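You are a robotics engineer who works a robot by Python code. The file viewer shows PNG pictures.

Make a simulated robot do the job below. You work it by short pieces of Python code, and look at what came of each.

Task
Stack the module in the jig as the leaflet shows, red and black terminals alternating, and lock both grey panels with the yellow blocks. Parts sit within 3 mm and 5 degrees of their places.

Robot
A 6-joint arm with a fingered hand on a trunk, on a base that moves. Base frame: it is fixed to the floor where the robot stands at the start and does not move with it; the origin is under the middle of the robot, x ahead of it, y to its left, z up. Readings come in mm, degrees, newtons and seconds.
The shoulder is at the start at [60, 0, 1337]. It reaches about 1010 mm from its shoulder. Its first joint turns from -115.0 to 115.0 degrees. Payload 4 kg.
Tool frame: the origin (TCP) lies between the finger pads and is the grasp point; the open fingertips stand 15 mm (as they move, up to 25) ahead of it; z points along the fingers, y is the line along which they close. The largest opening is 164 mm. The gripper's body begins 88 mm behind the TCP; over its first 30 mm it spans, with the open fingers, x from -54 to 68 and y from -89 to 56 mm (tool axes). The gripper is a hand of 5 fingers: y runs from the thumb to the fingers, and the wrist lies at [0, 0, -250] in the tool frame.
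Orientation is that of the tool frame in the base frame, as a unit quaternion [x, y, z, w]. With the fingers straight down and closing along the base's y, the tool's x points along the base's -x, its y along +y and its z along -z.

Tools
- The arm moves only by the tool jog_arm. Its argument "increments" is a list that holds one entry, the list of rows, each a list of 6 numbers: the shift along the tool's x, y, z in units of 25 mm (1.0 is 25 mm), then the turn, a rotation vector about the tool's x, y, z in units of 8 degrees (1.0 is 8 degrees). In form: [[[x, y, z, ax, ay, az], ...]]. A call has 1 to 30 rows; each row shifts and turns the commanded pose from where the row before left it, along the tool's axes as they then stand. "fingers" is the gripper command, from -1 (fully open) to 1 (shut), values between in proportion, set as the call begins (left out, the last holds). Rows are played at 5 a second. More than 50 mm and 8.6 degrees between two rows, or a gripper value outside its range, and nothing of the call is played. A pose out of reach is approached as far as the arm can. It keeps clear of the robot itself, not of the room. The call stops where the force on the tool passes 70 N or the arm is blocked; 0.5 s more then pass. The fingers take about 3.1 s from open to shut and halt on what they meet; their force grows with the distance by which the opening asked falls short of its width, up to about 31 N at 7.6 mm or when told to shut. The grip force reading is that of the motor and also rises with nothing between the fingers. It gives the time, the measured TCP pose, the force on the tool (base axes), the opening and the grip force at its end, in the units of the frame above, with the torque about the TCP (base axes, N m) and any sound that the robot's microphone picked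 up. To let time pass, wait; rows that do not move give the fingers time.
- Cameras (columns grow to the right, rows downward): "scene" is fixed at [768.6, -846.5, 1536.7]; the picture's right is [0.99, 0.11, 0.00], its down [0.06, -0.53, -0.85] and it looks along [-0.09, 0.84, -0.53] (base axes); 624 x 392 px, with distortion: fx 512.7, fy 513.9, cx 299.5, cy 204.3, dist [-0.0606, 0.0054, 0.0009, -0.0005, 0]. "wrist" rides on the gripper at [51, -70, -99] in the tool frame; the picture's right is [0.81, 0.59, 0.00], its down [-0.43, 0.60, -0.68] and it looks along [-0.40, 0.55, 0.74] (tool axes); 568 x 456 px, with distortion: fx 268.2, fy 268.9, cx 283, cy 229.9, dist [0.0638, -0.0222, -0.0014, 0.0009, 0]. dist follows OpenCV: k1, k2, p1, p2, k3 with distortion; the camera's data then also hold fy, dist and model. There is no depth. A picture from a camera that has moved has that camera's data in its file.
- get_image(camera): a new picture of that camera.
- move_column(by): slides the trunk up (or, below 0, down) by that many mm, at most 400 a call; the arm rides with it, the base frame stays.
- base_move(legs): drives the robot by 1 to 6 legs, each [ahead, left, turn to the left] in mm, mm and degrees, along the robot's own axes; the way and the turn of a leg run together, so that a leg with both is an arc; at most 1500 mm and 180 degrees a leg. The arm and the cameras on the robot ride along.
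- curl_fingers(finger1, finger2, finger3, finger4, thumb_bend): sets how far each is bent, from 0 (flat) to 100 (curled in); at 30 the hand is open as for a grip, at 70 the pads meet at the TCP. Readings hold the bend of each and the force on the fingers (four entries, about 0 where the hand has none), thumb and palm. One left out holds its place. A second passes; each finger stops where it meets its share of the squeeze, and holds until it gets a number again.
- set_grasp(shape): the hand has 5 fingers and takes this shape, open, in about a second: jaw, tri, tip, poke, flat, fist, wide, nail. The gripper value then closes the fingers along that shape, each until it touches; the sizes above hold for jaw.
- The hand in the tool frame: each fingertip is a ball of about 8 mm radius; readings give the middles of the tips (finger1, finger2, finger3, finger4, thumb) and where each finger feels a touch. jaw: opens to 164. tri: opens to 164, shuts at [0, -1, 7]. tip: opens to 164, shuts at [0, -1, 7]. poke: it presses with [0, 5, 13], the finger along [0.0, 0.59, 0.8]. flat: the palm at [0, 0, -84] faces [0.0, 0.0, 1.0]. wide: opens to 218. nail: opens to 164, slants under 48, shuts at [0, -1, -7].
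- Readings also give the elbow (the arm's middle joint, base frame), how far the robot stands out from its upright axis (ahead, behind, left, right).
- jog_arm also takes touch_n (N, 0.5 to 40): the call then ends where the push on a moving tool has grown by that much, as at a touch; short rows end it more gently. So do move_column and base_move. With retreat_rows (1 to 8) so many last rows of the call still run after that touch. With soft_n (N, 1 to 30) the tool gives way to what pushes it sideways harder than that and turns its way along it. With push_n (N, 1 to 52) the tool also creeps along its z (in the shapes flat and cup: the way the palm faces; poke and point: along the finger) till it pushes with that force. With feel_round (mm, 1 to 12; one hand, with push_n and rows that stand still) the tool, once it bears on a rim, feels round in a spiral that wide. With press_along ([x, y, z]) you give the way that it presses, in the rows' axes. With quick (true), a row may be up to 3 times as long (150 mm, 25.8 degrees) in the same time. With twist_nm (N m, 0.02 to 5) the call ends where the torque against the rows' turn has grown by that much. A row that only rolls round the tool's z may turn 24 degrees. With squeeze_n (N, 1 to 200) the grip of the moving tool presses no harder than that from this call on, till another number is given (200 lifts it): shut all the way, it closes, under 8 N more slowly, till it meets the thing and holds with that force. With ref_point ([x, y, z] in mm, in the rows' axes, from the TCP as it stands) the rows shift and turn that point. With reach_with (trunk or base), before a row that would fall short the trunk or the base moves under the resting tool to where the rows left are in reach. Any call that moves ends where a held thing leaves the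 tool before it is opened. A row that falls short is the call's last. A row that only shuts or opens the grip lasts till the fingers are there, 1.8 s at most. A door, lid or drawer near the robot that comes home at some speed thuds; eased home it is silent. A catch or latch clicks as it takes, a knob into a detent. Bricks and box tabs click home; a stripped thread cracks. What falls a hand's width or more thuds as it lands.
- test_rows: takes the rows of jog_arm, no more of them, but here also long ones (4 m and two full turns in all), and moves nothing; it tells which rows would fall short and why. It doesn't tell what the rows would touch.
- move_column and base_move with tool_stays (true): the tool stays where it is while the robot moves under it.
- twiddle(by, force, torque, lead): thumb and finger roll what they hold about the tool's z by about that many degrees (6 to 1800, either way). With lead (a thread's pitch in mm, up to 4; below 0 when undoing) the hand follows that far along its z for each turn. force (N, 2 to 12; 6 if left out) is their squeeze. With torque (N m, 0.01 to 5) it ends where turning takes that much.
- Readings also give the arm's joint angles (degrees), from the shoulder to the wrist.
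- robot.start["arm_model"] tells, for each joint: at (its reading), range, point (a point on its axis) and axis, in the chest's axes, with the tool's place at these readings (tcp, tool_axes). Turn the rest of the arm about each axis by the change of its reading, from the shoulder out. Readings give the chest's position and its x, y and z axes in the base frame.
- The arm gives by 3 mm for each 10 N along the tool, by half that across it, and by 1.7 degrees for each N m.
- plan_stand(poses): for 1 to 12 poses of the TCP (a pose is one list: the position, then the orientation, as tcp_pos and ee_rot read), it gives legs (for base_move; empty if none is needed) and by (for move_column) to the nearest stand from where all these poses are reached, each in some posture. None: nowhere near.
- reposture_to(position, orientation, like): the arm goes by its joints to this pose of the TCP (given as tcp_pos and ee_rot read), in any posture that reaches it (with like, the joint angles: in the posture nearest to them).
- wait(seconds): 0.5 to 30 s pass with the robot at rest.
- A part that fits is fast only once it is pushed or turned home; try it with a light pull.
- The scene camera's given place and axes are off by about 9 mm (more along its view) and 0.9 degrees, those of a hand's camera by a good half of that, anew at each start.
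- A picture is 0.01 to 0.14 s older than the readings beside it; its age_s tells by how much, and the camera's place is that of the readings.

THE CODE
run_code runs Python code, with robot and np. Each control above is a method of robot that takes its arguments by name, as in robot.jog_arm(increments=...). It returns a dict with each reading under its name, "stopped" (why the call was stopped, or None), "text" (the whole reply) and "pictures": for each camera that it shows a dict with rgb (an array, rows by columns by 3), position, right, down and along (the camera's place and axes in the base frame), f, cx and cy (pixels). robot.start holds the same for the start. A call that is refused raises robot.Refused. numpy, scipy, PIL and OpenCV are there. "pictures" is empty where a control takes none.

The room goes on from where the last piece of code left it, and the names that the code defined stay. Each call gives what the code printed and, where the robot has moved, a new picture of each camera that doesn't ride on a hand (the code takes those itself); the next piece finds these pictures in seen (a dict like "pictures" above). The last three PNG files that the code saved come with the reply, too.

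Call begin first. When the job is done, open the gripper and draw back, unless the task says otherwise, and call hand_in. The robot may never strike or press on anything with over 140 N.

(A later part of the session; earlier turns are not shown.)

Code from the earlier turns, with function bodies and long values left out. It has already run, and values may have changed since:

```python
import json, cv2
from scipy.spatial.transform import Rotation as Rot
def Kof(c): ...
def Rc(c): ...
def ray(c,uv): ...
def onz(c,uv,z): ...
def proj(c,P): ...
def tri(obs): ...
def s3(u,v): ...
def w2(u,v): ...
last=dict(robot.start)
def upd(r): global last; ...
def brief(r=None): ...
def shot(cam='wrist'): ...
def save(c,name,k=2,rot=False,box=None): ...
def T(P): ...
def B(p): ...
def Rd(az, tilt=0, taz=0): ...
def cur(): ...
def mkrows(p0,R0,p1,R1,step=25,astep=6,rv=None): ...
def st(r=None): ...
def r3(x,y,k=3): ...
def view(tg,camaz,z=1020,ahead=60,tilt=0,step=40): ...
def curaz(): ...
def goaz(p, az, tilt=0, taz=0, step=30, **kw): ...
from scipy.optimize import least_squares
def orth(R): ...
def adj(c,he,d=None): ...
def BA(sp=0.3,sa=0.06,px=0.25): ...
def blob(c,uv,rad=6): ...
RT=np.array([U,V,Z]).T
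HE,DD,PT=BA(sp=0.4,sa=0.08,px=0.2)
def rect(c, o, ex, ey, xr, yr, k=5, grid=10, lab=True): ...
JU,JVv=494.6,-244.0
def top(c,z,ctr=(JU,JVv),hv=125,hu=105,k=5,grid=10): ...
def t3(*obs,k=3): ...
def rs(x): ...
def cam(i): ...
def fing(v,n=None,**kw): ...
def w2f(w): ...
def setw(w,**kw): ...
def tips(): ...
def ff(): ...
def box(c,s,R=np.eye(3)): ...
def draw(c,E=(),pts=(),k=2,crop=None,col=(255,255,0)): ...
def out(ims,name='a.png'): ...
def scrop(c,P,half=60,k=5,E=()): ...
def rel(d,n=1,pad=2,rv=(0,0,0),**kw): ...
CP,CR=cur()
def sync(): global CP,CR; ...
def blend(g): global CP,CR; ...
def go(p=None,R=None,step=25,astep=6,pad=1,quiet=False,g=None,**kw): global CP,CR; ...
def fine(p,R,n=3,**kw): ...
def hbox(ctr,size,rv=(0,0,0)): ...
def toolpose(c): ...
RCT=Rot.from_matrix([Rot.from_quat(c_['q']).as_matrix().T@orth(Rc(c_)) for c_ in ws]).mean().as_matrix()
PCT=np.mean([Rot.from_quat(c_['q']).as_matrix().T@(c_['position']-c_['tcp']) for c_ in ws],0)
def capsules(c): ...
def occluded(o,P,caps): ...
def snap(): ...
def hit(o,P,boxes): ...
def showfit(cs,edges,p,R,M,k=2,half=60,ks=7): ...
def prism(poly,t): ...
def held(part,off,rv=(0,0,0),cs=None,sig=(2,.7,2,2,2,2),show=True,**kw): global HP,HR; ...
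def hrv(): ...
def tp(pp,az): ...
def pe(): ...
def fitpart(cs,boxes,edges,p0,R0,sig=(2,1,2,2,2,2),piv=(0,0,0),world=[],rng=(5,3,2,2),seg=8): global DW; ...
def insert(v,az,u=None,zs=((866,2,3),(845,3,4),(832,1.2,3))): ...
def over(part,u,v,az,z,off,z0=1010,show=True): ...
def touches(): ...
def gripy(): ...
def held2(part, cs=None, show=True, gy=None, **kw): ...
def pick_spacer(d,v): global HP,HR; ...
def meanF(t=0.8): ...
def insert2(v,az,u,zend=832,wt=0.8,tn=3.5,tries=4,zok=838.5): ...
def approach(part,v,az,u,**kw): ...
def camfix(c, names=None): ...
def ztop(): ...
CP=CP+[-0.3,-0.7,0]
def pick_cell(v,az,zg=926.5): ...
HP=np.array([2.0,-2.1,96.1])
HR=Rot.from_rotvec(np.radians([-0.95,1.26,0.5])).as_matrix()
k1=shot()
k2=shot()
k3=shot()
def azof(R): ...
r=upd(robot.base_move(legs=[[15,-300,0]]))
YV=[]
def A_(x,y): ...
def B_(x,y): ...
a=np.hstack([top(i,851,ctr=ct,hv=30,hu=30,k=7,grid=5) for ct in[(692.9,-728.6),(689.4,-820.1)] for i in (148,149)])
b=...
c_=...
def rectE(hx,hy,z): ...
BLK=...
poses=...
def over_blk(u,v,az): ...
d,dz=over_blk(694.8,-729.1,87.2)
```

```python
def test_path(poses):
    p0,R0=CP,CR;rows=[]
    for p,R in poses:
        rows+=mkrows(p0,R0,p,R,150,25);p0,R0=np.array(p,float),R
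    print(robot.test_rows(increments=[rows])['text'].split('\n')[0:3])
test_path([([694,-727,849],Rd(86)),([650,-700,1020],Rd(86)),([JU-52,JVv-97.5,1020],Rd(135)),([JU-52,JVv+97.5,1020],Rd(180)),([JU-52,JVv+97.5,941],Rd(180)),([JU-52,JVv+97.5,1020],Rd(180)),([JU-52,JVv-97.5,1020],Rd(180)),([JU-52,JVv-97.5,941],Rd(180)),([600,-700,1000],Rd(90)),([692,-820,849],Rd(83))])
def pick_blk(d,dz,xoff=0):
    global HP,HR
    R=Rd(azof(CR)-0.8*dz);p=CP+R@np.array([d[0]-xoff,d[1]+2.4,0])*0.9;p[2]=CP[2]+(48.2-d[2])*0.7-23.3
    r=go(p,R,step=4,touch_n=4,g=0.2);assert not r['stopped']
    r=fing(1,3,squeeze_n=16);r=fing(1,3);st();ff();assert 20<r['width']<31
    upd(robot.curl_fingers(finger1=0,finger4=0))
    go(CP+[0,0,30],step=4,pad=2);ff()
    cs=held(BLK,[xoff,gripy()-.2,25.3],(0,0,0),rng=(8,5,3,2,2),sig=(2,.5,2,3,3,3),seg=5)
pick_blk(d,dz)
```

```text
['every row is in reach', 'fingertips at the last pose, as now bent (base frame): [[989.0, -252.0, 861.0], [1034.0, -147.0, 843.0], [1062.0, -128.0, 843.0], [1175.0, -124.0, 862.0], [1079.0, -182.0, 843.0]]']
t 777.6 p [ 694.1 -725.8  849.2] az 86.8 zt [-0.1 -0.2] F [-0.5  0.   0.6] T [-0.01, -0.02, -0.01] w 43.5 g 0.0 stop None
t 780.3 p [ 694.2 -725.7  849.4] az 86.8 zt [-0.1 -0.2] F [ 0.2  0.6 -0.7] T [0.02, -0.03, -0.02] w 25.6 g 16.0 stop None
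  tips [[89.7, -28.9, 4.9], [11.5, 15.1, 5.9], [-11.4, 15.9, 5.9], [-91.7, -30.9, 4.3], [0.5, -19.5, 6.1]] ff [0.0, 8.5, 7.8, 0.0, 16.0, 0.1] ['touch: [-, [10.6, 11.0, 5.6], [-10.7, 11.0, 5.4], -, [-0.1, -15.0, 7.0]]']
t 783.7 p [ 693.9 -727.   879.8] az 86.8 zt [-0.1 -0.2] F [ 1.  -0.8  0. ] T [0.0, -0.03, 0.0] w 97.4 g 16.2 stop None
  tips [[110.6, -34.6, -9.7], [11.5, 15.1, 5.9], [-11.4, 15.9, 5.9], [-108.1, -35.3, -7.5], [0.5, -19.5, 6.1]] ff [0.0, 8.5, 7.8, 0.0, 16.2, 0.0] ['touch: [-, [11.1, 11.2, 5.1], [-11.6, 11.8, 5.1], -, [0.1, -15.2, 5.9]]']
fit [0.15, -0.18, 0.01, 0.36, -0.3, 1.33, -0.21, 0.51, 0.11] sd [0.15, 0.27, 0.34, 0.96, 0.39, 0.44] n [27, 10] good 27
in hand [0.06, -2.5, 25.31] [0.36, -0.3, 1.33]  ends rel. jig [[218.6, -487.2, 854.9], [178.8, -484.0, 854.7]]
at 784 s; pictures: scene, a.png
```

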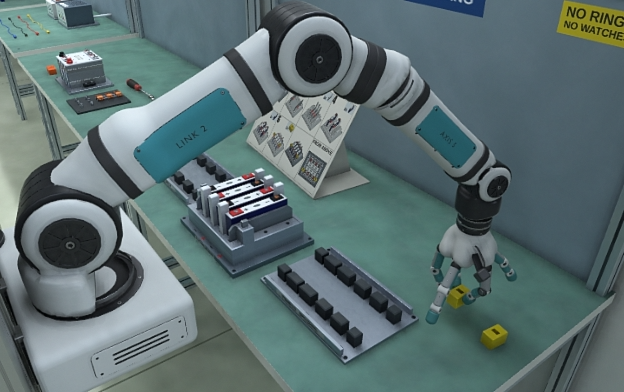

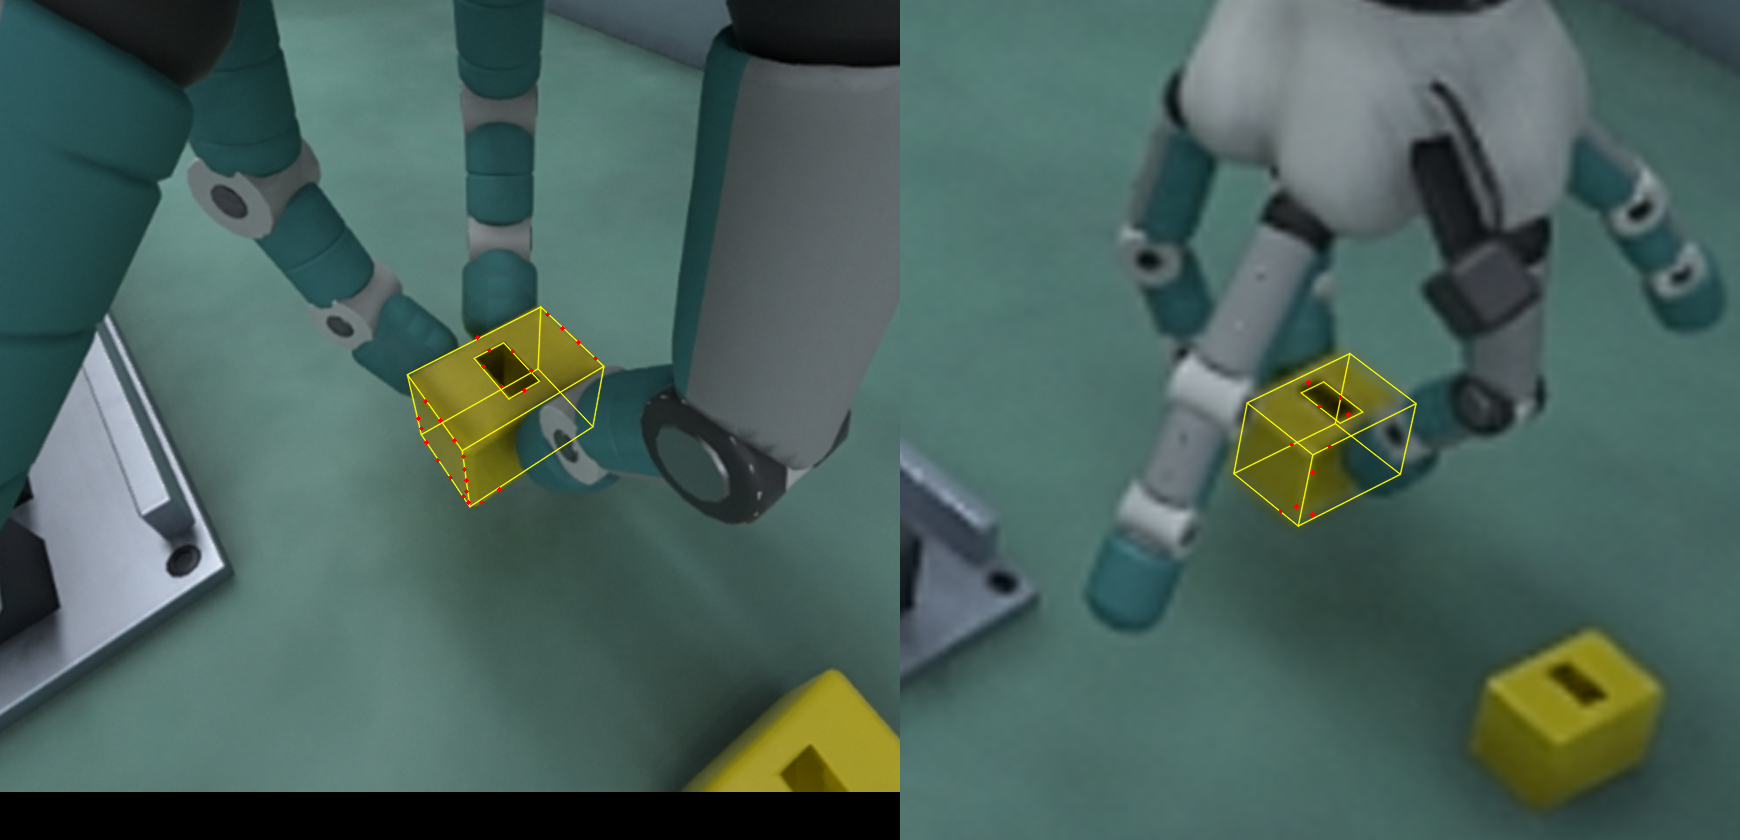

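```python
go([640,-680,1020],step=25)
go([JU-52,JVv-60,1020],Rd(150),step=30)
go(*tp([JU-52,JVv+97.3,990],180),step=25);print(last['joint angles'])
go(*tp([JU-52,JVv+97.3,945],180),step=6,touch_n=4,pad=3);pe()
cs=held2(BLK,seg=5,show=False,gy=gripy()-0.2)
JE=sum([box([JU,JVv+v,836+48.2],[148,26.3,96.4]) for v in(21,63)],[])+box([JU-52,JVv+97.3,924.2],[14,8,14.5])+box([JU-52,JVv+97.3,898],[28,28,38])
out([draw(cs[0],k=3,crop=(110,130,420,456)),draw(cs[0],JE,k=3,crop=(110,130,420,456))])
out(scrop(cs[1],[JU-52,JVv+97,940],50,8),'b.png')
```

```text
t 785.6 p [ 640.9 -679.2 1019. ] az 86.8 zt [-0.1 -0.2] F [ 0.7 -1.4  0. ] T [0.02, -0.02, -0.02] w 97.4 g 15.9 stop None
t 789.9 p [ 441.4 -302.5 1021.3] az 149.8 zt [-0.1  0.2] F [-0.3 -0.1 -0.6] T [0.03, 0.0, -0.02] w 97.4 g 16.2 stop None
t 791.9 p [ 443.7 -150.6 1015.8] az -178.7 zt [-0.3  0. ] F [-0.4 -0.9  0.2] T [0.01, -0.05, -0.01] w 97.4 g 16.6 stop None
[-48.4, 29.6, 0.0, 98.2, 0.2, 52.2, -133.0]
t 794.5 p [ 439.5 -143.3  971.7] az -178.7 zt [ 0.2 -0.4] F [-0.3 -0.4 -0.5] T [0.01, 0.02, 0.02] w 97.4 g 16.2 stop None
   part bottom rel jig [-52.5 100.5 946.4] est [-52.2  98.6 945.6]
fit [-0.13, -0.25, 0.02, -0.79, -0.6, -0.56, 0.02, 0.02, 0.06] sd [0.13, 0.23, 0.3, 0.76, 0.36, 0.38] n [29, 10] good 27
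in hand [-0.26, -2.32, 25.32] [-0.42, -0.9, 0.77]  ends rel. jig [[-53.4, 119.4, 945.3], [-53.0, 79.5, 944.9]]
at 795 s; pictures: scene, a.png, b.png
```

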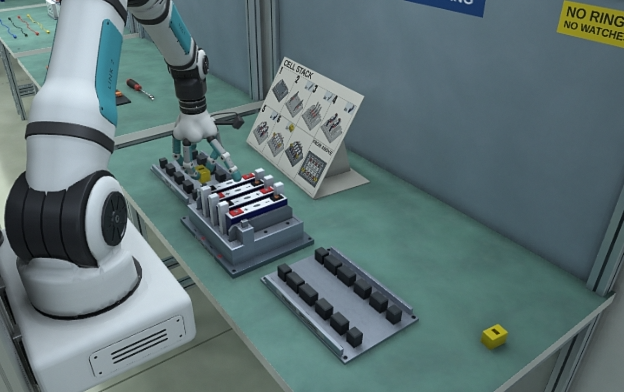

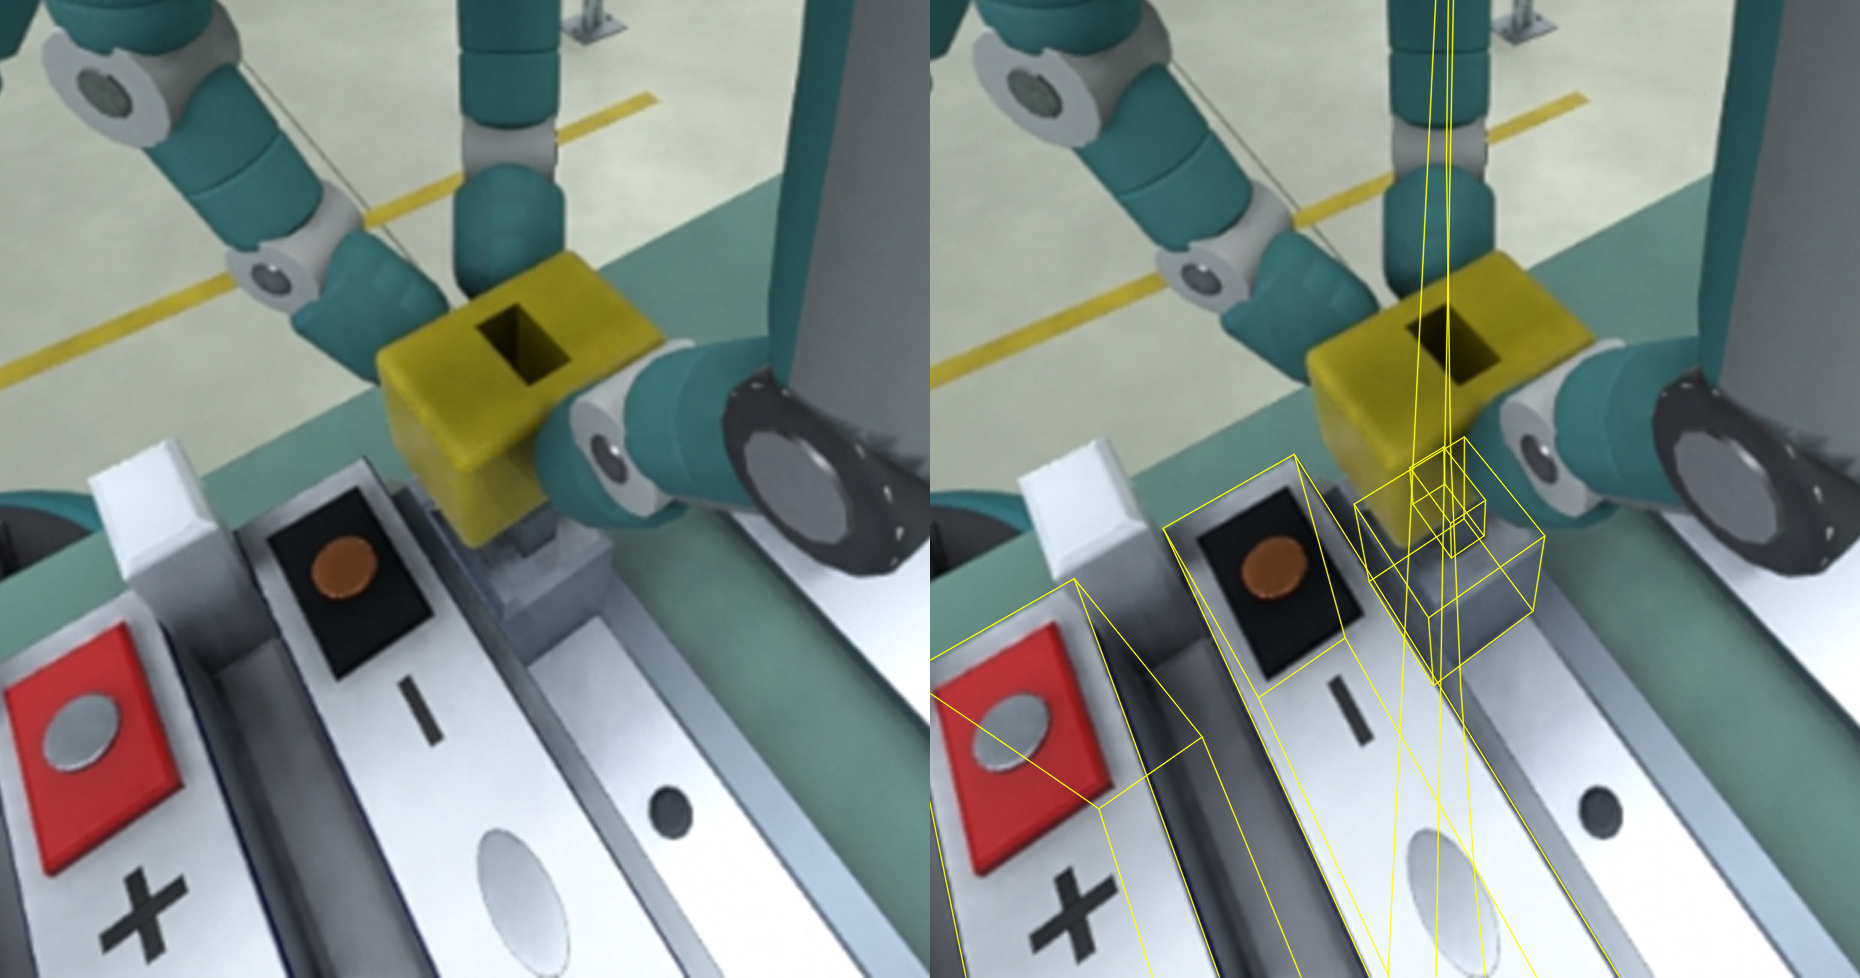

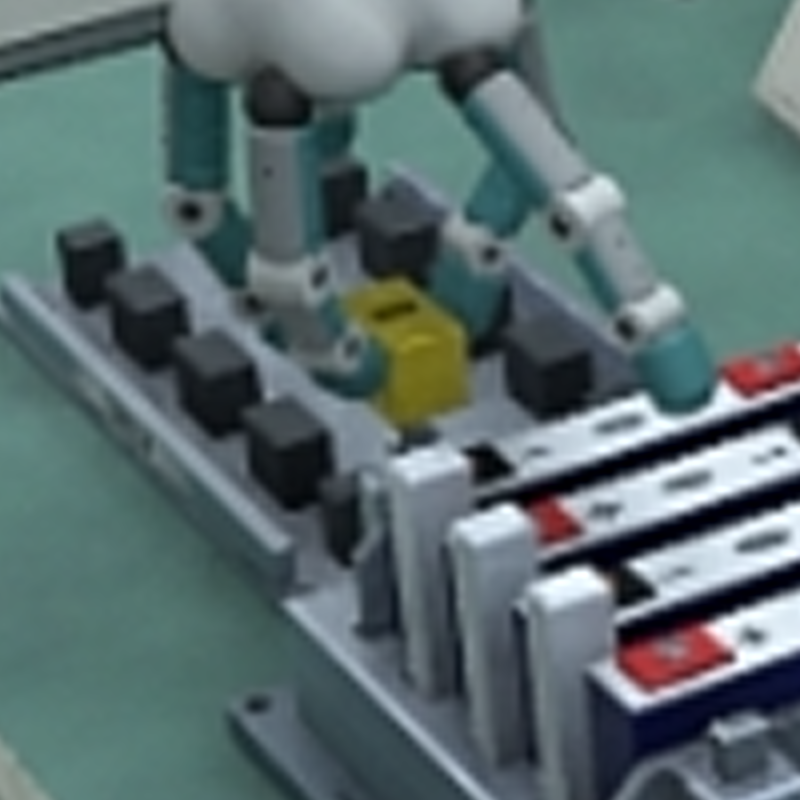

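```python
def stud(c,P,red):
    a=cam(c);dist=np.linalg.norm(P-a['position']);rad=5.3*268/dist
    if (P-a['position'])@a['along']<30: return None
    uv=proj(a,P)[0];R=int(rad*1.9+3);x0,y0=int(round(uv[0])),int(round(uv[1]))
    if x0<R or y0<R or x0>=568-R or y0>=456-R: return None
    K=4;g=cv2.resize(c['rgb'][y0-R:y0+R+1,x0-R:x0+R+1].astype('f4'),None,fx=K,fy=K,interpolation=cv2.INTER_CUBIC)
    f=(g[...,1]/(g[...,0]+5)) if red else g[...,0]
    m=R*K+K//2;cen=np.median(f[m-K*2:m+K*2,m-K*2:m+K*2]);bg=0.25 if red else 25
    n,lab,stt,ce=cv2.connectedComponentsWithStats(cv2.morphologyEx((f>(cen*0.45+bg*0.55)).astype('u1'),cv2.MORPH_OPEN,np.ones((9,9),'u1')));k=lab[m,m]
    if k==0 or not 0.4<stt[k,4]/(np.pi*(rad*K)**2)<1.6: return None
    return (ce[k]+.5)/K-.5+[x0-R,y0-R]
ST={}
for i,v in enumerate((63,21,-21,-63)):
    red=i%2==1;P=np.array([JU-53,JVv+v,937.5]);ob=[(cam(k),stud(k,P,red)) for k in(k1,k2,k3)];ob=[o for o in ob if o[1] is not None]
    Q,e=tri(ob);ST[i]=(Q,red);print(i,Q-[JU,JVv,0],e)
def camfix2(c):
    DD.pop(c['id'],None);a=adj(c,HE);P=[];UV=[];nm=[]
    for n in ['JLm','JRm','JLb','JRb','JFL','JFR','RLF','CRF']:
        if (PT[n]-a['position'])@a['along']<30 or occluded(a['position'],PT[n][None],capsules(c)).any(): continue
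        uv=proj(a,PT[n])[0];b=blob(c,uv,rad=4*268/np.linalg.norm(PT[n]-a['position'])+2.5)
        if b is not None and np.linalg.norm(b-uv)<4: P.append(PT[n]);UV.append(b);nm.append(n)
    for i,(Q,red) in ST.items():
        if occluded(a['position'],Q[None],capsules(c)).any(): continue
        b=stud(c,Q,red)
        if b is not None: P.append(Q);UV.append(b);nm.append(i)
    f=lambda d:np.r_[((proj(adj(c,HE,d),P)-np.array(UV))/0.35).ravel(),d[:3]/1.0,d[3:]/0.2]
    s=least_squares(f,np.zeros(6));d=s.x;print('camfix',nm,d.round(2).tolist(),'res',(s.fun[:-6]*.35).round(1))
    a=adj(c,np.zeros(6),d);R=Rc(a)@RCT.T;return a['position']-R@PCT,R
def locate(c):
    p,R=camfix2(c);print('  block foot rel. jig',(p+R@HP-[JU,JVv,0]).round(2).tolist(),'az %.2f'%azof(R@HR),'| est',(CP+CR@HP-[JU,JVv,0]).round(1));return p,R
HP=np.array([-0.15,-2.4,25.3]);HR=Rot.from_rotvec(np.radians([0,-0.6,1.0])).as_matrix()
CP=locate(cs[0])[0]
for z in (936,935):
    go(*tp([JU-52,JVv+97.3,z],180),step=2,touch_n=3,pad=3,g=0.1)
    cs=snap();CP=CP+0.8*(locate(cs[0])[0]-CP)
out([draw(cs[0],k=3,crop=(110,130,420,456)),scrop(cs[1],[JU-52,JVv+97,940],50,8)])
```

```text
0 [-557.3 -240.3 1854. ] [0.0]
1 [-53.3  20.6 937.7] [0.1, 0.2]
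2 [-53.  -21.9 937.5] [0.2, 0.3, 0.3]
3 [-52.4 -63.5 937.3] [0.3, 0.3, 0.3]
camfix ['JLm'] [-0.17, -0.2, 0.01, -0.01, 0.01, -0.0] res [0. 0.]
  block foot rel. jig [-53.39, 99.3, 945.15] az 180.43 | est [-52.3  98.8 945.6]
t 796.4 p [ 440.6 -148.   961.2] az -179.0 zt [-0.1 -0.4] F [ 0.6 -0.5 -0.7] T [-0.03, -0.0, -0.01] w 97.4 g 16.8 stop None
camfix ['JLm'] [-0.5, 0.44, 0.17, 0.03, 0.02, 0.02] res [-0.  0.]
  block foot rel. jig [-51.35, 97.22, 936.16] az 180.10 | est [-52.   97.2 936. ]
t 797.4 p [ 442.  -145.5  960.6] az -179.0 zt [-0.1 -0.4] F [ 0.9 -0.7  0.1] T [-0.01, -0.03, -0.04] w 97.4 g 16.8 stop None
camfix ['JLm'] [0.22, 0.38, 0.0, 0.02, -0.01, 0.01] res [-0. -0.]
  block foot rel. jig [-52.28, 97.65, 936.22] az 179.97 | est [-51.8  97.4 935. ]
at 797 s; pictures: scene, a.png
```

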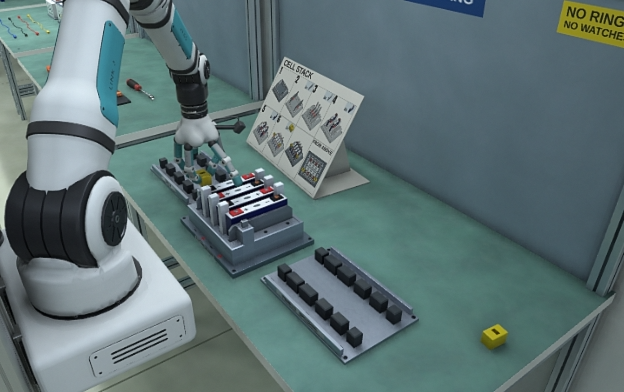

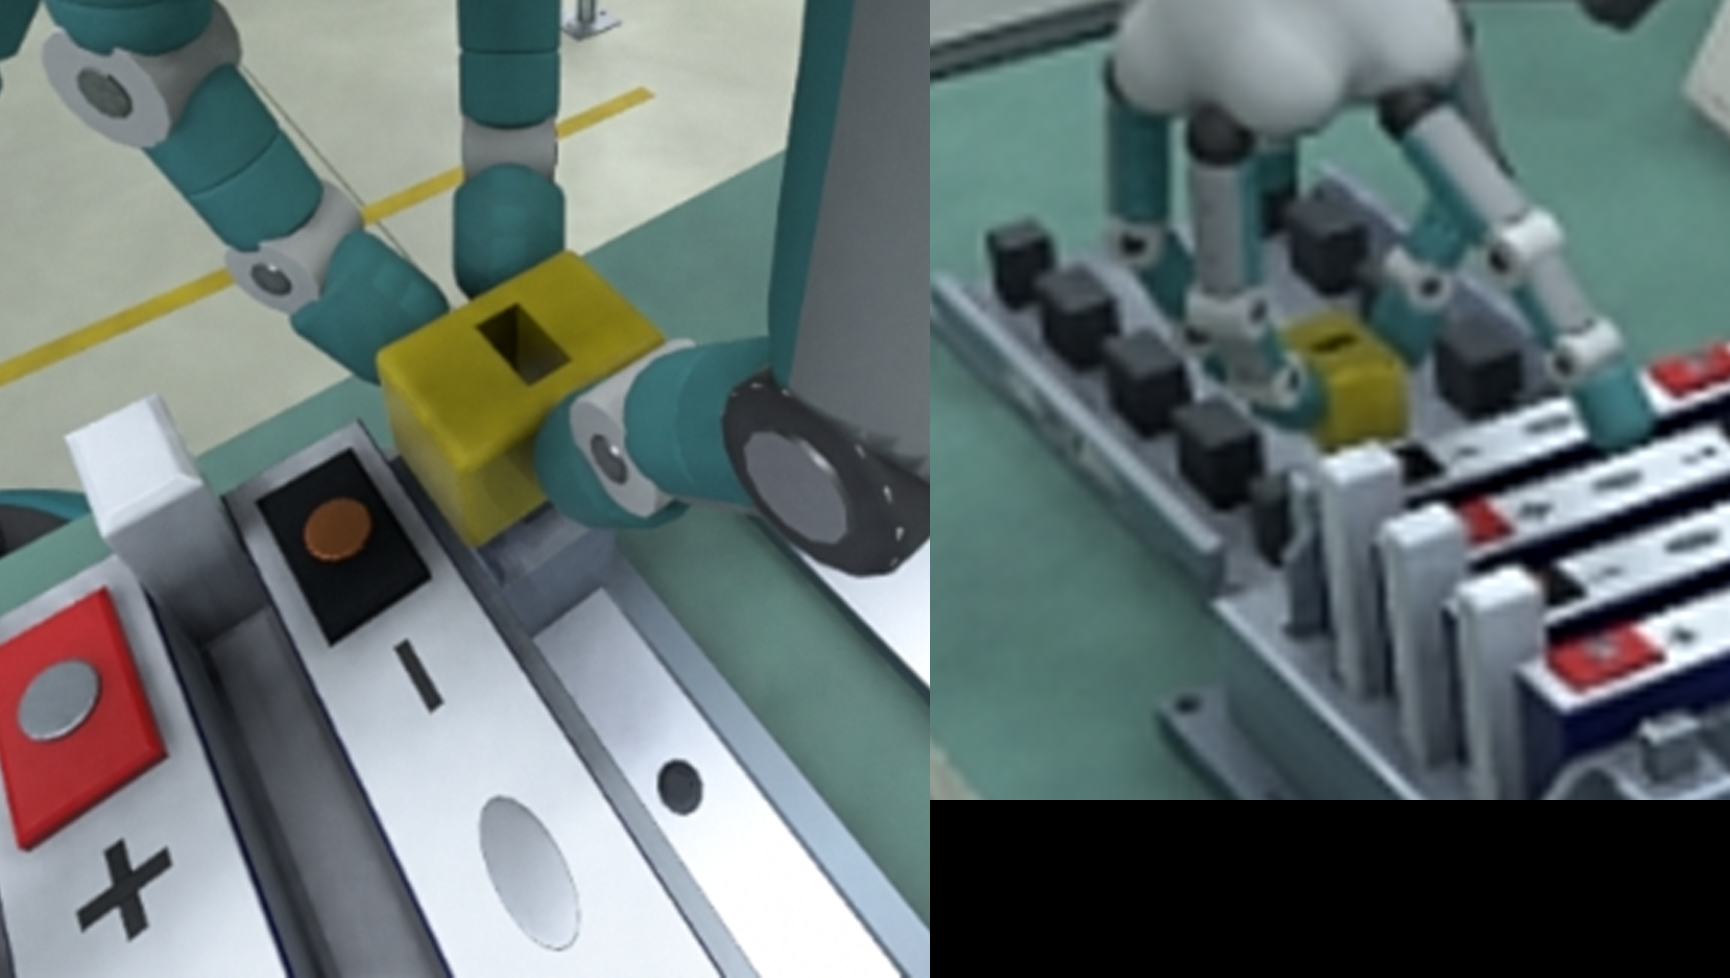

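```python
ST.pop(0)
r=go(*tp([JU-52,JVv+97.3,925],180),step=0.7,touch_n=4,pad=1,g=0.1);print(meanF(),T(last['torque']).round(2).tolist());ff()
cs=snap();locate(cs[0])
out([draw(cs[0],k=3,crop=(110,130,420,456)),scrop(cs[1],[JU-52,JVv+97,940],50,8)])
```

```text
t 801.0 p [ 441.1 -146.6  947.8] az -179.0 zt [-0.1 -0.4] F [-0.3  0.3 -0.3] T [0.01, 0.02, 0.04] w 97.4 g 16.5 stop None
[-0.5 -0.4  0.2] [-0.0, 0.03, 0.02]
  tips [[110.6, -34.6, -9.7], [11.5, 15.1, 5.9], [-11.4, 15.9, 5.9], [-108.1, -35.3, -7.5], [0.5, -19.5, 6.1]] ff [0.0, 8.5, 7.9, 0.0, 16.1, 0.1] ['touch: [-, [11.7, 9.5, 6.5], [-11.5, 10.4, 6.3], -, [-0.3, -15.3, 5.9]]']
camfix ['JLm', 'JRm'] [-0.47, -0.4, 0.69, -0.06, -0.05, -0.17] res [-0.1 -0.  -1.7 -1.3]
  block foot rel. jig [-51.83, 97.11, 923.65] az 179.85 | est [-51.9  97.3 924.7]
at 802 s; pictures: scene, a.png
```

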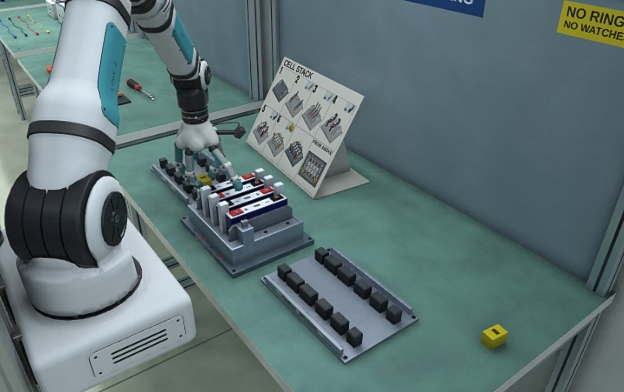

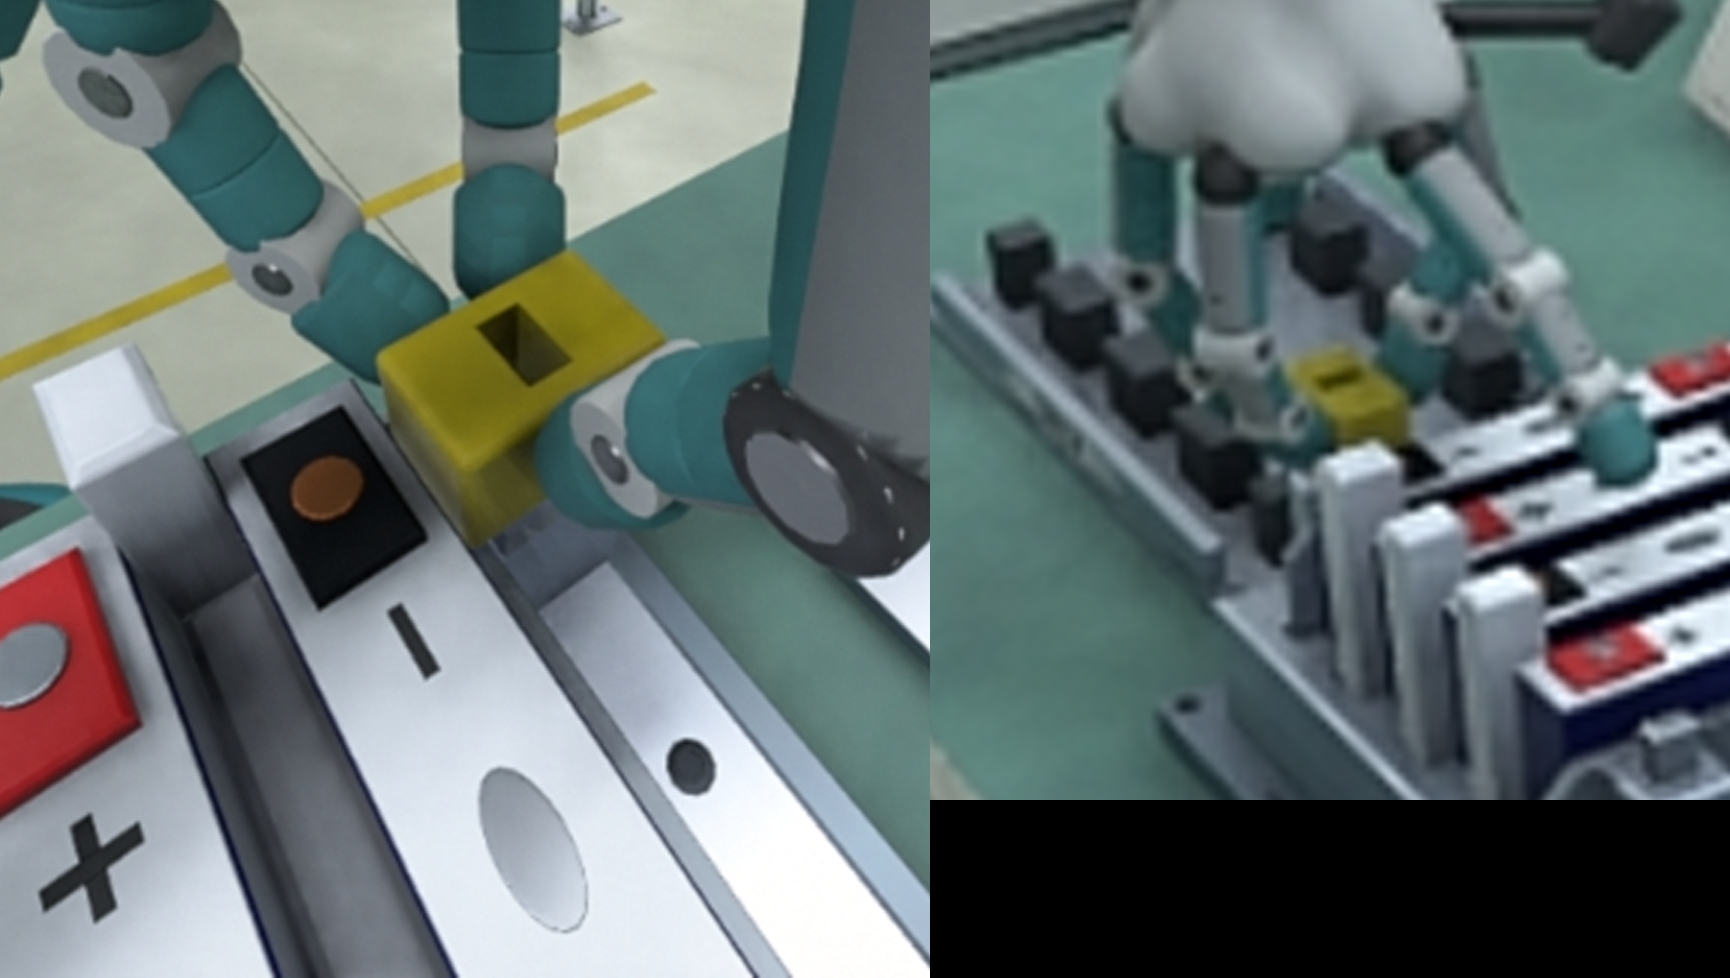

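```python
r=go(CP+[0,0,-12],step=0.7,touch_n=5,pad=1,g=0.1);print(meanF(),T(last['torque']).round(2).tolist());ff();print(last['text'].split('\n')[-3:])
cs=snap();locate(cs[0])
r=go(CP+[0,0,-2.0],step=0.5,touch_n=6,pad=2,g=0.1);print(meanF());ff()
cs=snap();locate(cs[0])
```

```text
t 805.0 p [ 441.3 -146.2  942.7] az -179.0 zt [-0.  -0.5] F [-0.6 -1.2  2.6] T [-0.0, -0.05, 0.0] w 97.4 g 16.8 stop stopped in row 14: the force on the tool changed by as much as was asked; the commanded pose now lies on the row's line, as far along as the tool got
[ 0.1  1.3 -0.5] [0.02, -0.04, -0.02]
  tips [[110.6, -34.6, -9.7], [11.5, 15.1, 5.9], [-10.0, 15.7, 6.5], [-108.1, -35.3, -7.5], [0.5, -19.5, 6.1]] ff [0.0, 9.0, 8.3, 0.0, 17.1, 0.0] ['touch: [-, [11.1, 11.2, 5.6], [-10.3, 10.9, 5.4], -, [-0.1, -15.0, 6.4]]']
['stands out: [522.0, 340.0, 538.0, 311.0]', 'chest position: [386.7, -409.3, 1198.2]', 'chest axes: [[0.7472, 0.6646, -0.001], [-0.6646, 0.7472, -0.0026], [-0.0009, 0.0026, 1.0]]']
camfix ['JLm'] [-0.43, -0.35, 0.05, -0.01, 0.02, 0.0] res [0. 0.]
  block foot rel. jig [-52.02, 96.98, 918.1] az 179.99 | est [-50.9  97.7 917.4]
t 807.1 p [ 441.4 -146.6  942.4] az -178.9 zt [ 0.  -0.4] F [-1.7  2.8  4.4] T [-0.02, -0.01, 0.02] w 97.4 g 17.2 stop None
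[-2.   2.7  5.2]
  tips [[110.6, -34.6, -9.7], [11.5, 15.1, 5.9], [-10.0, 15.7, 6.5], [-108.1, -35.3, -7.5], [0.5, -19.5, 6.1]] ff [0.1, 9.5, 9.2, 0.0, 16.8, 0.0] ['touch: [-, [10.3, 11.3, 5.6], [-10.3, 10.2, 5.9], -, [-0.2, -15.1, 5.3]]']
camfix ['JLm'] [-0.44, -0.3, 0.07, -0.01, 0.02, 0.0] res [0. 0.]
  block foot rel. jig [-51.88, 96.83, 917.76] az 180.03 | est [-50.9  97.7 915.6]
at 808 s; pictures: scene
```

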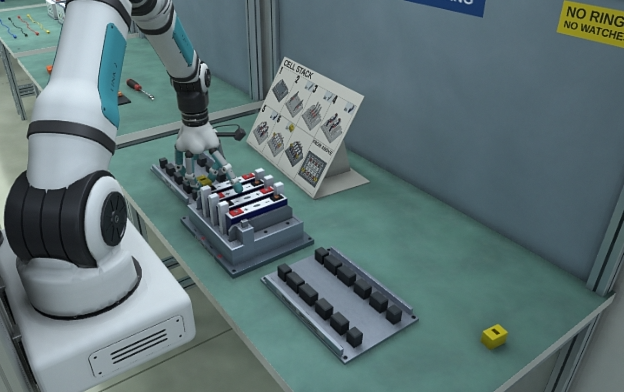

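```python
go(CP+[-0.4,0.4,1.3],g=0.1)
r=upd(robot.curl_fingers(finger2=62.5,finger3=62.5,thumb_bend=61));st();ff()
sync()
r=go(CP+[0,0,20],step=2,touch_n=4);ff()
if r['stopped']: r=go(CP+[0,0,15],step=2,touch_n=4);ff()
go(CP*[1,1,0]+[0,0,1020],step=10,touch_n=4,pad=2)
cs=snap()
out([draw(cs[0],box([JU-52,JVv+97.3,930.2],[25,39.6,26]),k=3,crop=(110,180,420,456)),scrop(cs[1],[JU-52,JVv+97,940],50,8)],'b.png')
go([500,-450,1020],Rd(120),step=30,astep=8)
fing(w2f(44),2,squeeze_n=16)
go([660,-790,1000],Rd(84),step=30,astep=8);setw(44);assert last['shape']=='tri'
d,dz=over_blk(691.3,-822.6,83.2)
```

```text
t 808.4 p [ 441.4 -146.4  942.7] az -179.0 zt [-0.1 -0.4] F [-1.   1.3 -0.5] T [-0.01, -0.07, 0.02] w 97.4 g 17.6 stop None
t 809.7 p [ 441.6 -146.2  942.3] az -179.0 zt [-0.1 -0.4] F [ 0.3 -0.3 -0.7] T [-0.01, -0.02, 0.02] w 98.0 g 0.0 stop None
  tips [[111.3, -36.1, -9.5], [13.9, 20.0, 5.7], [-14.5, 20.4, 7.4], [-109.7, -36.4, -10.1], [-0.2, -26.2, 6.2]] ff [0.1, 0.1, 0.1, 0.1, 0.0, 0.1] []
t 812.4 p [ 440.4 -147.3  962.3] az -179.0 zt [-0.1 -0.4] F [-0.1 -0.6  0.5] T [0.03, 0.02, -0.02] w 97.9 g 0.2 stop None
  tips [[111.3, -36.1, -9.5], [13.9, 20.0, 5.7], [-14.5, 20.4, 7.4], [-109.7, -36.4, -10.1], [-0.2, -27.6, 6.3]] ff [0.0, 0.0, 0.1, 0.0, 0.0, 0.0] []
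t 815.2 p [ 440.  -146.7 1020.7] az -179.0 zt [-0.1 -0.4] F [-0.1  0.3  0.1] T [0.02, 0.01, 0.0] w 97.9 g 0.0 stop None
t 818.0 p [ 500.2 -450.6 1019.6] az 120.1 zt [-0.  -0.3] F [ 0.4 -0.   0.8] T [-0.02, 0.03, -0.01] w 97.9 g 0.1 stop None
t 822.7 p [ 658.7 -790.2 1001.6] az 83.9 zt [ 0.2 -0.1] F [-0.8 -0.3 -0.3] T [-0.04, 0.02, 0.0] w 43.9 g 0.1 stop None
t 824.7 p [ 690.7 -821.   931.9] az 83.3 zt [ 0.1 -0. ] F [-0.2 -0.2  0.3] T [0.01, 0.01, 0.02] w 43.9 g 0.0 stop None
t 827.3 p [ 692.7 -818.   875.8] az 83.0 zt [-0.1  0. ] F [-0.7  0.2  0.1] T [0.01, -0.01, 0.01] w 43.9 g 0.1 stop None
t 828.9 p [ 691.9 -819.2  873.5] az 83.4 zt [-0.2 -0.1] F [-0.4  1.3 -0.6] T [0.01, 0.02, -0.02] w 43.9 g 0.0 stop None
  est [ 691.7 -819.8  872.5] az 83.27 [-0.05, -0.02]
fit [1.19, -0.33, -1.14, 0.07, -0.1, 1.47, -0.44, 1.21, 0.15] sd [0.14, 0.24, 0.39, 0.19, 0.18, 0.41] n [39, 13] good 40
[ 690.1 -822.8  824.8] in tool [ 1.  -3.4 48.6] yaw in tool 1.6
at 829 s; pictures: scene, b.png, a.png
```

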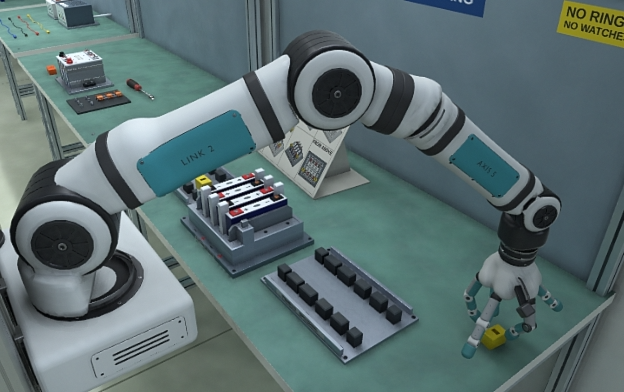

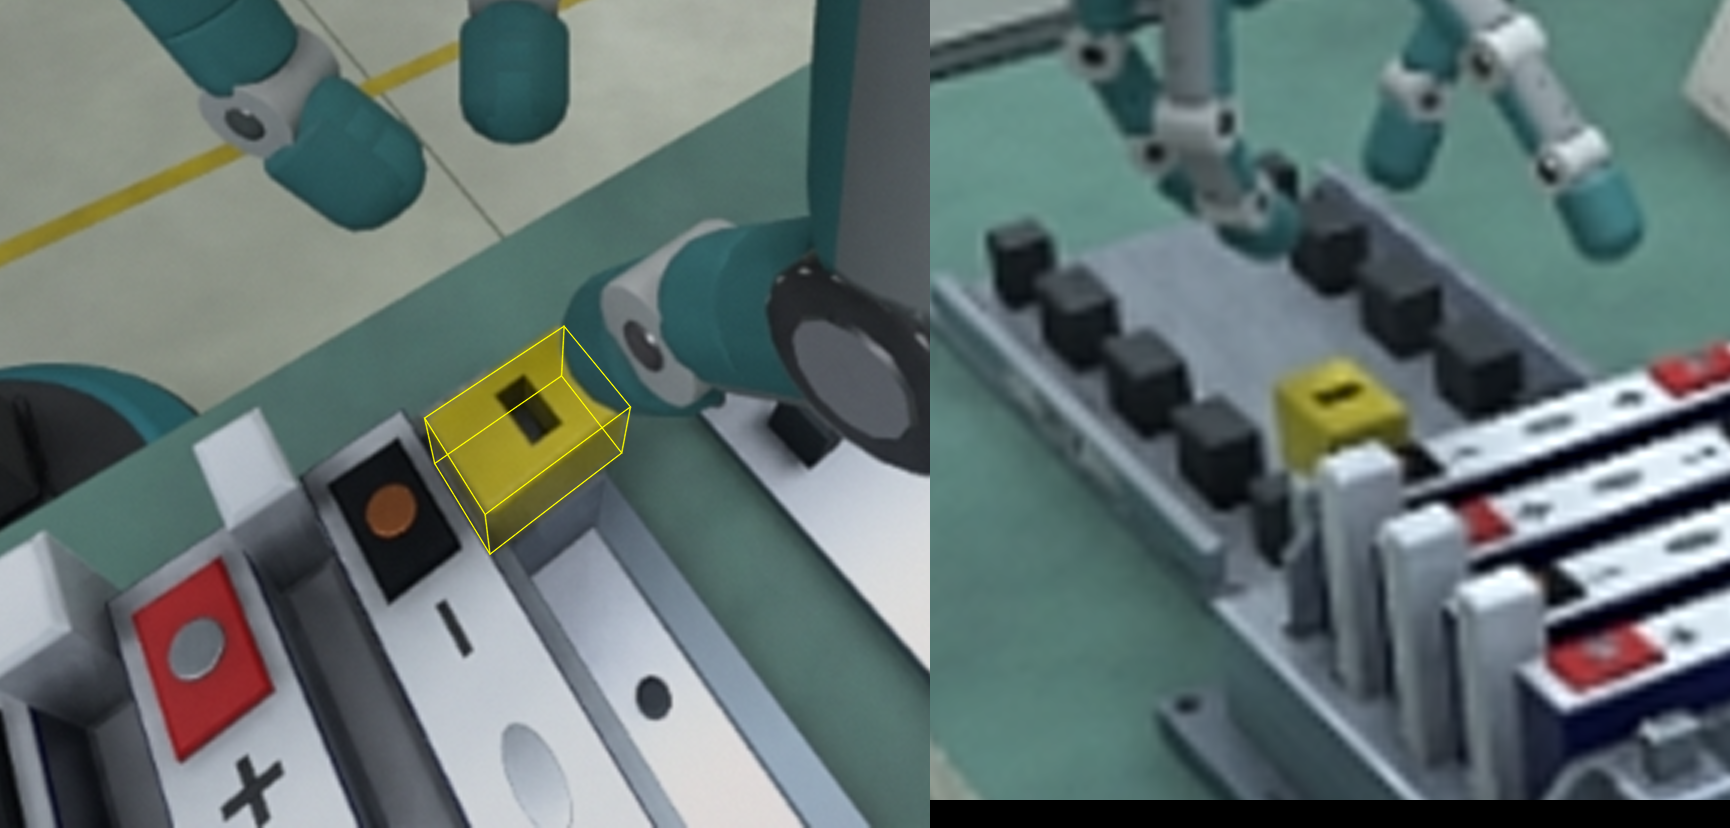

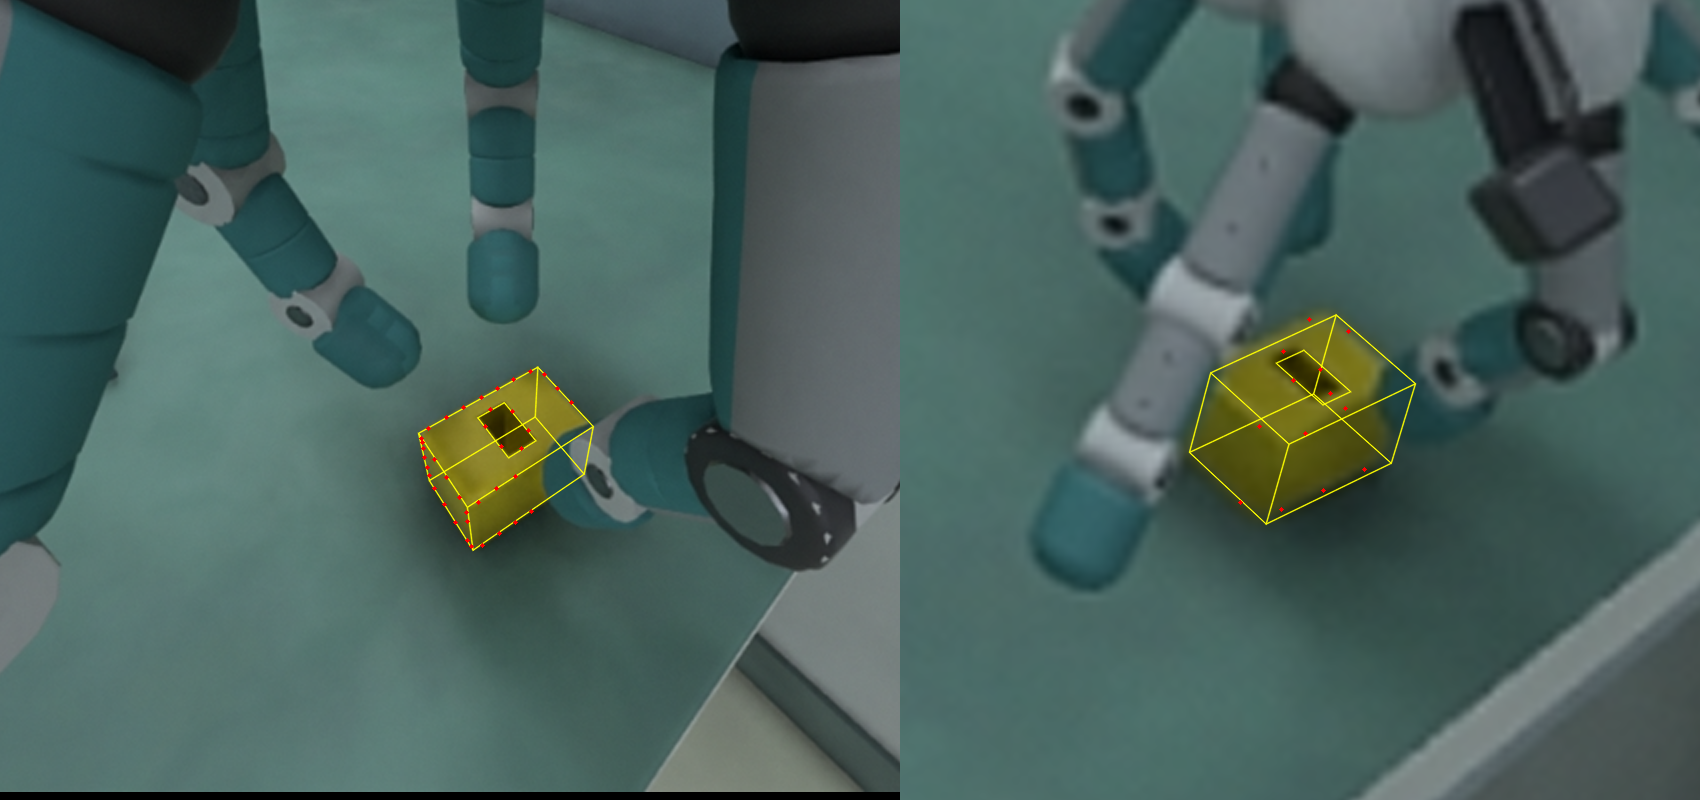

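```python
pick_blk(d,dz*0.6)
H1=(HP.copy(),hrv())
go([640,-720,1020],step=25)
go([JU-52,JVv-160,1020],Rd(150),step=30)
go(*tp([JU-52,JVv-97.3,990],180),step=25);print(last['joint angles'])
go(*tp([JU-52,JVv-97.3,945],180),step=6,touch_n=4,pad=3);pe()
cs=held2(BLK,seg=5,show=False,gy=gripy()-0.2)
HP=(HP+H1[0])/2;HR=Rot.from_rotvec(np.radians((hrv()+H1[1])/2*[0.3,0.7,1])).as_matrix();print(HP,hrv())
CP=locate(cs[0])[0]
for z in (936,935):
    go(*tp([JU-52,JVv-97.3,z],180),step=2,touch_n=3,pad=3,g=0.1)
    cs=snap();CP=CP+0.8*(locate(cs[0])[0]-CP)
out([draw(cs[0],box([JU-52,JVv-97.3,898],[28,28,38])+box(CP+CR@(HP-[0,0,13]),[39.6,25,26],CR@HR),k=3,crop=(110,130,420,456)),scrop(cs[1],[JU-52,JVv-97,940],50,8)])
```

```text
t 830.5 p [ 690.9 -819.6  848.6] az 82.3 zt [ 0.  -0.3] F [ 0.7 -0.3  0.3] T [0.01, 0.03, 0.0] w 43.9 g 0.0 stop None
t 833.6 p [ 691.2 -819.6  848.9] az 82.3 zt [ 0.  -0.3] F [-0.8  0.   0. ] T [0.0, -0.01, 0.0] w 25.9 g 16.0 stop None
  tips [[89.7, -29.1, 4.9], [10.4, 16.2, 4.7], [-11.1, 15.1, 6.4], [-100.4, -32.1, -0.4], [-0.1, -20.0, 6.0]] ff [0.1, 7.9, 9.3, 0.0, 17.3, 0.0] ['touch: [-, [9.9, 11.7, 4.6], [-10.9, 11.0, 5.9], -, [0.7, -14.3, 5.3]]']
t 836.7 p [ 691.  -820.4  878.5] az 82.3 zt [ 0.  -0.3] F [-0.5  0.5 -0.3] T [-0.01, -0.0, 0.02] w 98.6 g 15.7 stop None
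  tips [[111.3, -36.4, -9.4], [10.5, 16.3, 5.9], [-11.1, 15.1, 6.4], [-111.4, -36.3, -10.2], [-0.1, -20.0, 6.0]] ff [0.0, 7.6, 8.5, 0.1, 16.3, 0.1] ['touch: [-, [10.0, 10.5, 5.9], [-11.5, 10.7, 6.4], -, [0.2, -14.4, 6.7]]']
fit [0.15, -0.07, -0.54, 0.45, 0.64, 1.8, -0.21, 0.74, 0.14] sd [0.15, 0.29, 0.35, 0.77, 0.39, 0.36] n [30, 10] good 32
in hand [0.36, -2.56, 24.76] [0.45, 0.64, 1.8]  ends rel. jig [[215.3, -582.7, 853.8], [175.8, -576.1, 854.1]]
t 839.0 p [ 641.  -720.5 1019.9] az 82.4 zt [ 0.  -0.3] F [ 0.5 -0.2 -0.1] T [0.04, 0.03, -0.01] w 98.6 g 16.3 stop None
t 843.0 p [ 441.9 -403.6 1020.1] az 150.0 zt [-0.   0.2] F [ 0.4 -0.3 -0.4] T [0.01, -0.03, 0.0] w 98.6 g 15.5 stop None
t 844.5 p [ 440.6 -341.  1015.7] az -178.3 zt [-0.2  0.7] F [ 0.4  0.3 -0.9] T [0.01, 0.03, -0.02] w 98.6 g 15.9 stop None
[-31.0, 12.9, 0.0, 123.5, 1.1, 43.3, -151.2]
t 847.1 p [ 439.2 -340.3  969.9] az -178.0 zt [-0.2  0.7] F [ 0.2  0.5 -1.3] T [-0.01, -0.03, 0.01] w 98.6 g 16.1 stop None
   part bottom rel jig [-52.9 -96.3 945.1] est [-52.4 -96.9 945.1]
fit [-0.01, -0.04, -0.21, 0.53, -1.45, -0.68, -0.12, -0.37, -0.62] sd [0.12, 0.2, 0.28, 0.69, 0.38, 0.38] n [30, 12] good 30
in hand [-0.1, -2.7, 24.55] [0.99, -0.8, 1.11]  ends rel. jig [[-53.3, -77.2, 947.2], [-52.7, -117.1, 946.1]]
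[ 0.1 -2.6 24.7] [ 0.2 -0.1  1.5]
camfix ['JRm', 'JFR', 'RLF'] [-0.14, -0.33, -0.83, 0.01, 0.02, 0.04] res [ 0.   0.   0.2 -0.2 -0.2  0.1]
  block foot rel. jig [-53.42, -97.51, 945.7] az 180.52 | est [-52.3 -96.7 945.2]
t 849.0 p [ 439.8 -340.5  960.2] az -178.3 zt [-0.4  0.1] F [-0.3 -0.2  0.5] T [0.03, -0.01, -0.01] w 98.6 g 16.1 stop None
camfix ['JRm', 'JFR', 'RLF'] [0.09, -0.37, -0.85, 0.0, 0.04, -0.01] res [ 0.  -0.1  0.2 -0.2 -0.2  0.2]
  block foot rel. jig [-51.77, -96.89, 935.97] az 180.16 | est [-52.  -97.2 936. ]
t 850.0 p [ 440.8 -341.5  960. ] az -178.3 zt [-0.4  0.1] F [ 0.5 -1.1 -0.6] T [0.0, -0.01, -0.03] w 98.6 g 16.0 stop None
camfix ['JRm', 'JFR', 'RLF'] [-0.74, -0.06, 0.26, -0.02, 0.07, -0.02] res [-0. -0.  0.  0. -0.  0.]
  block foot rel. jig [-51.92, -97.48, 934.75] az 180.20 | est [-51.9 -97.3 935. ]
at 850 s; pictures: scene, a.png
```

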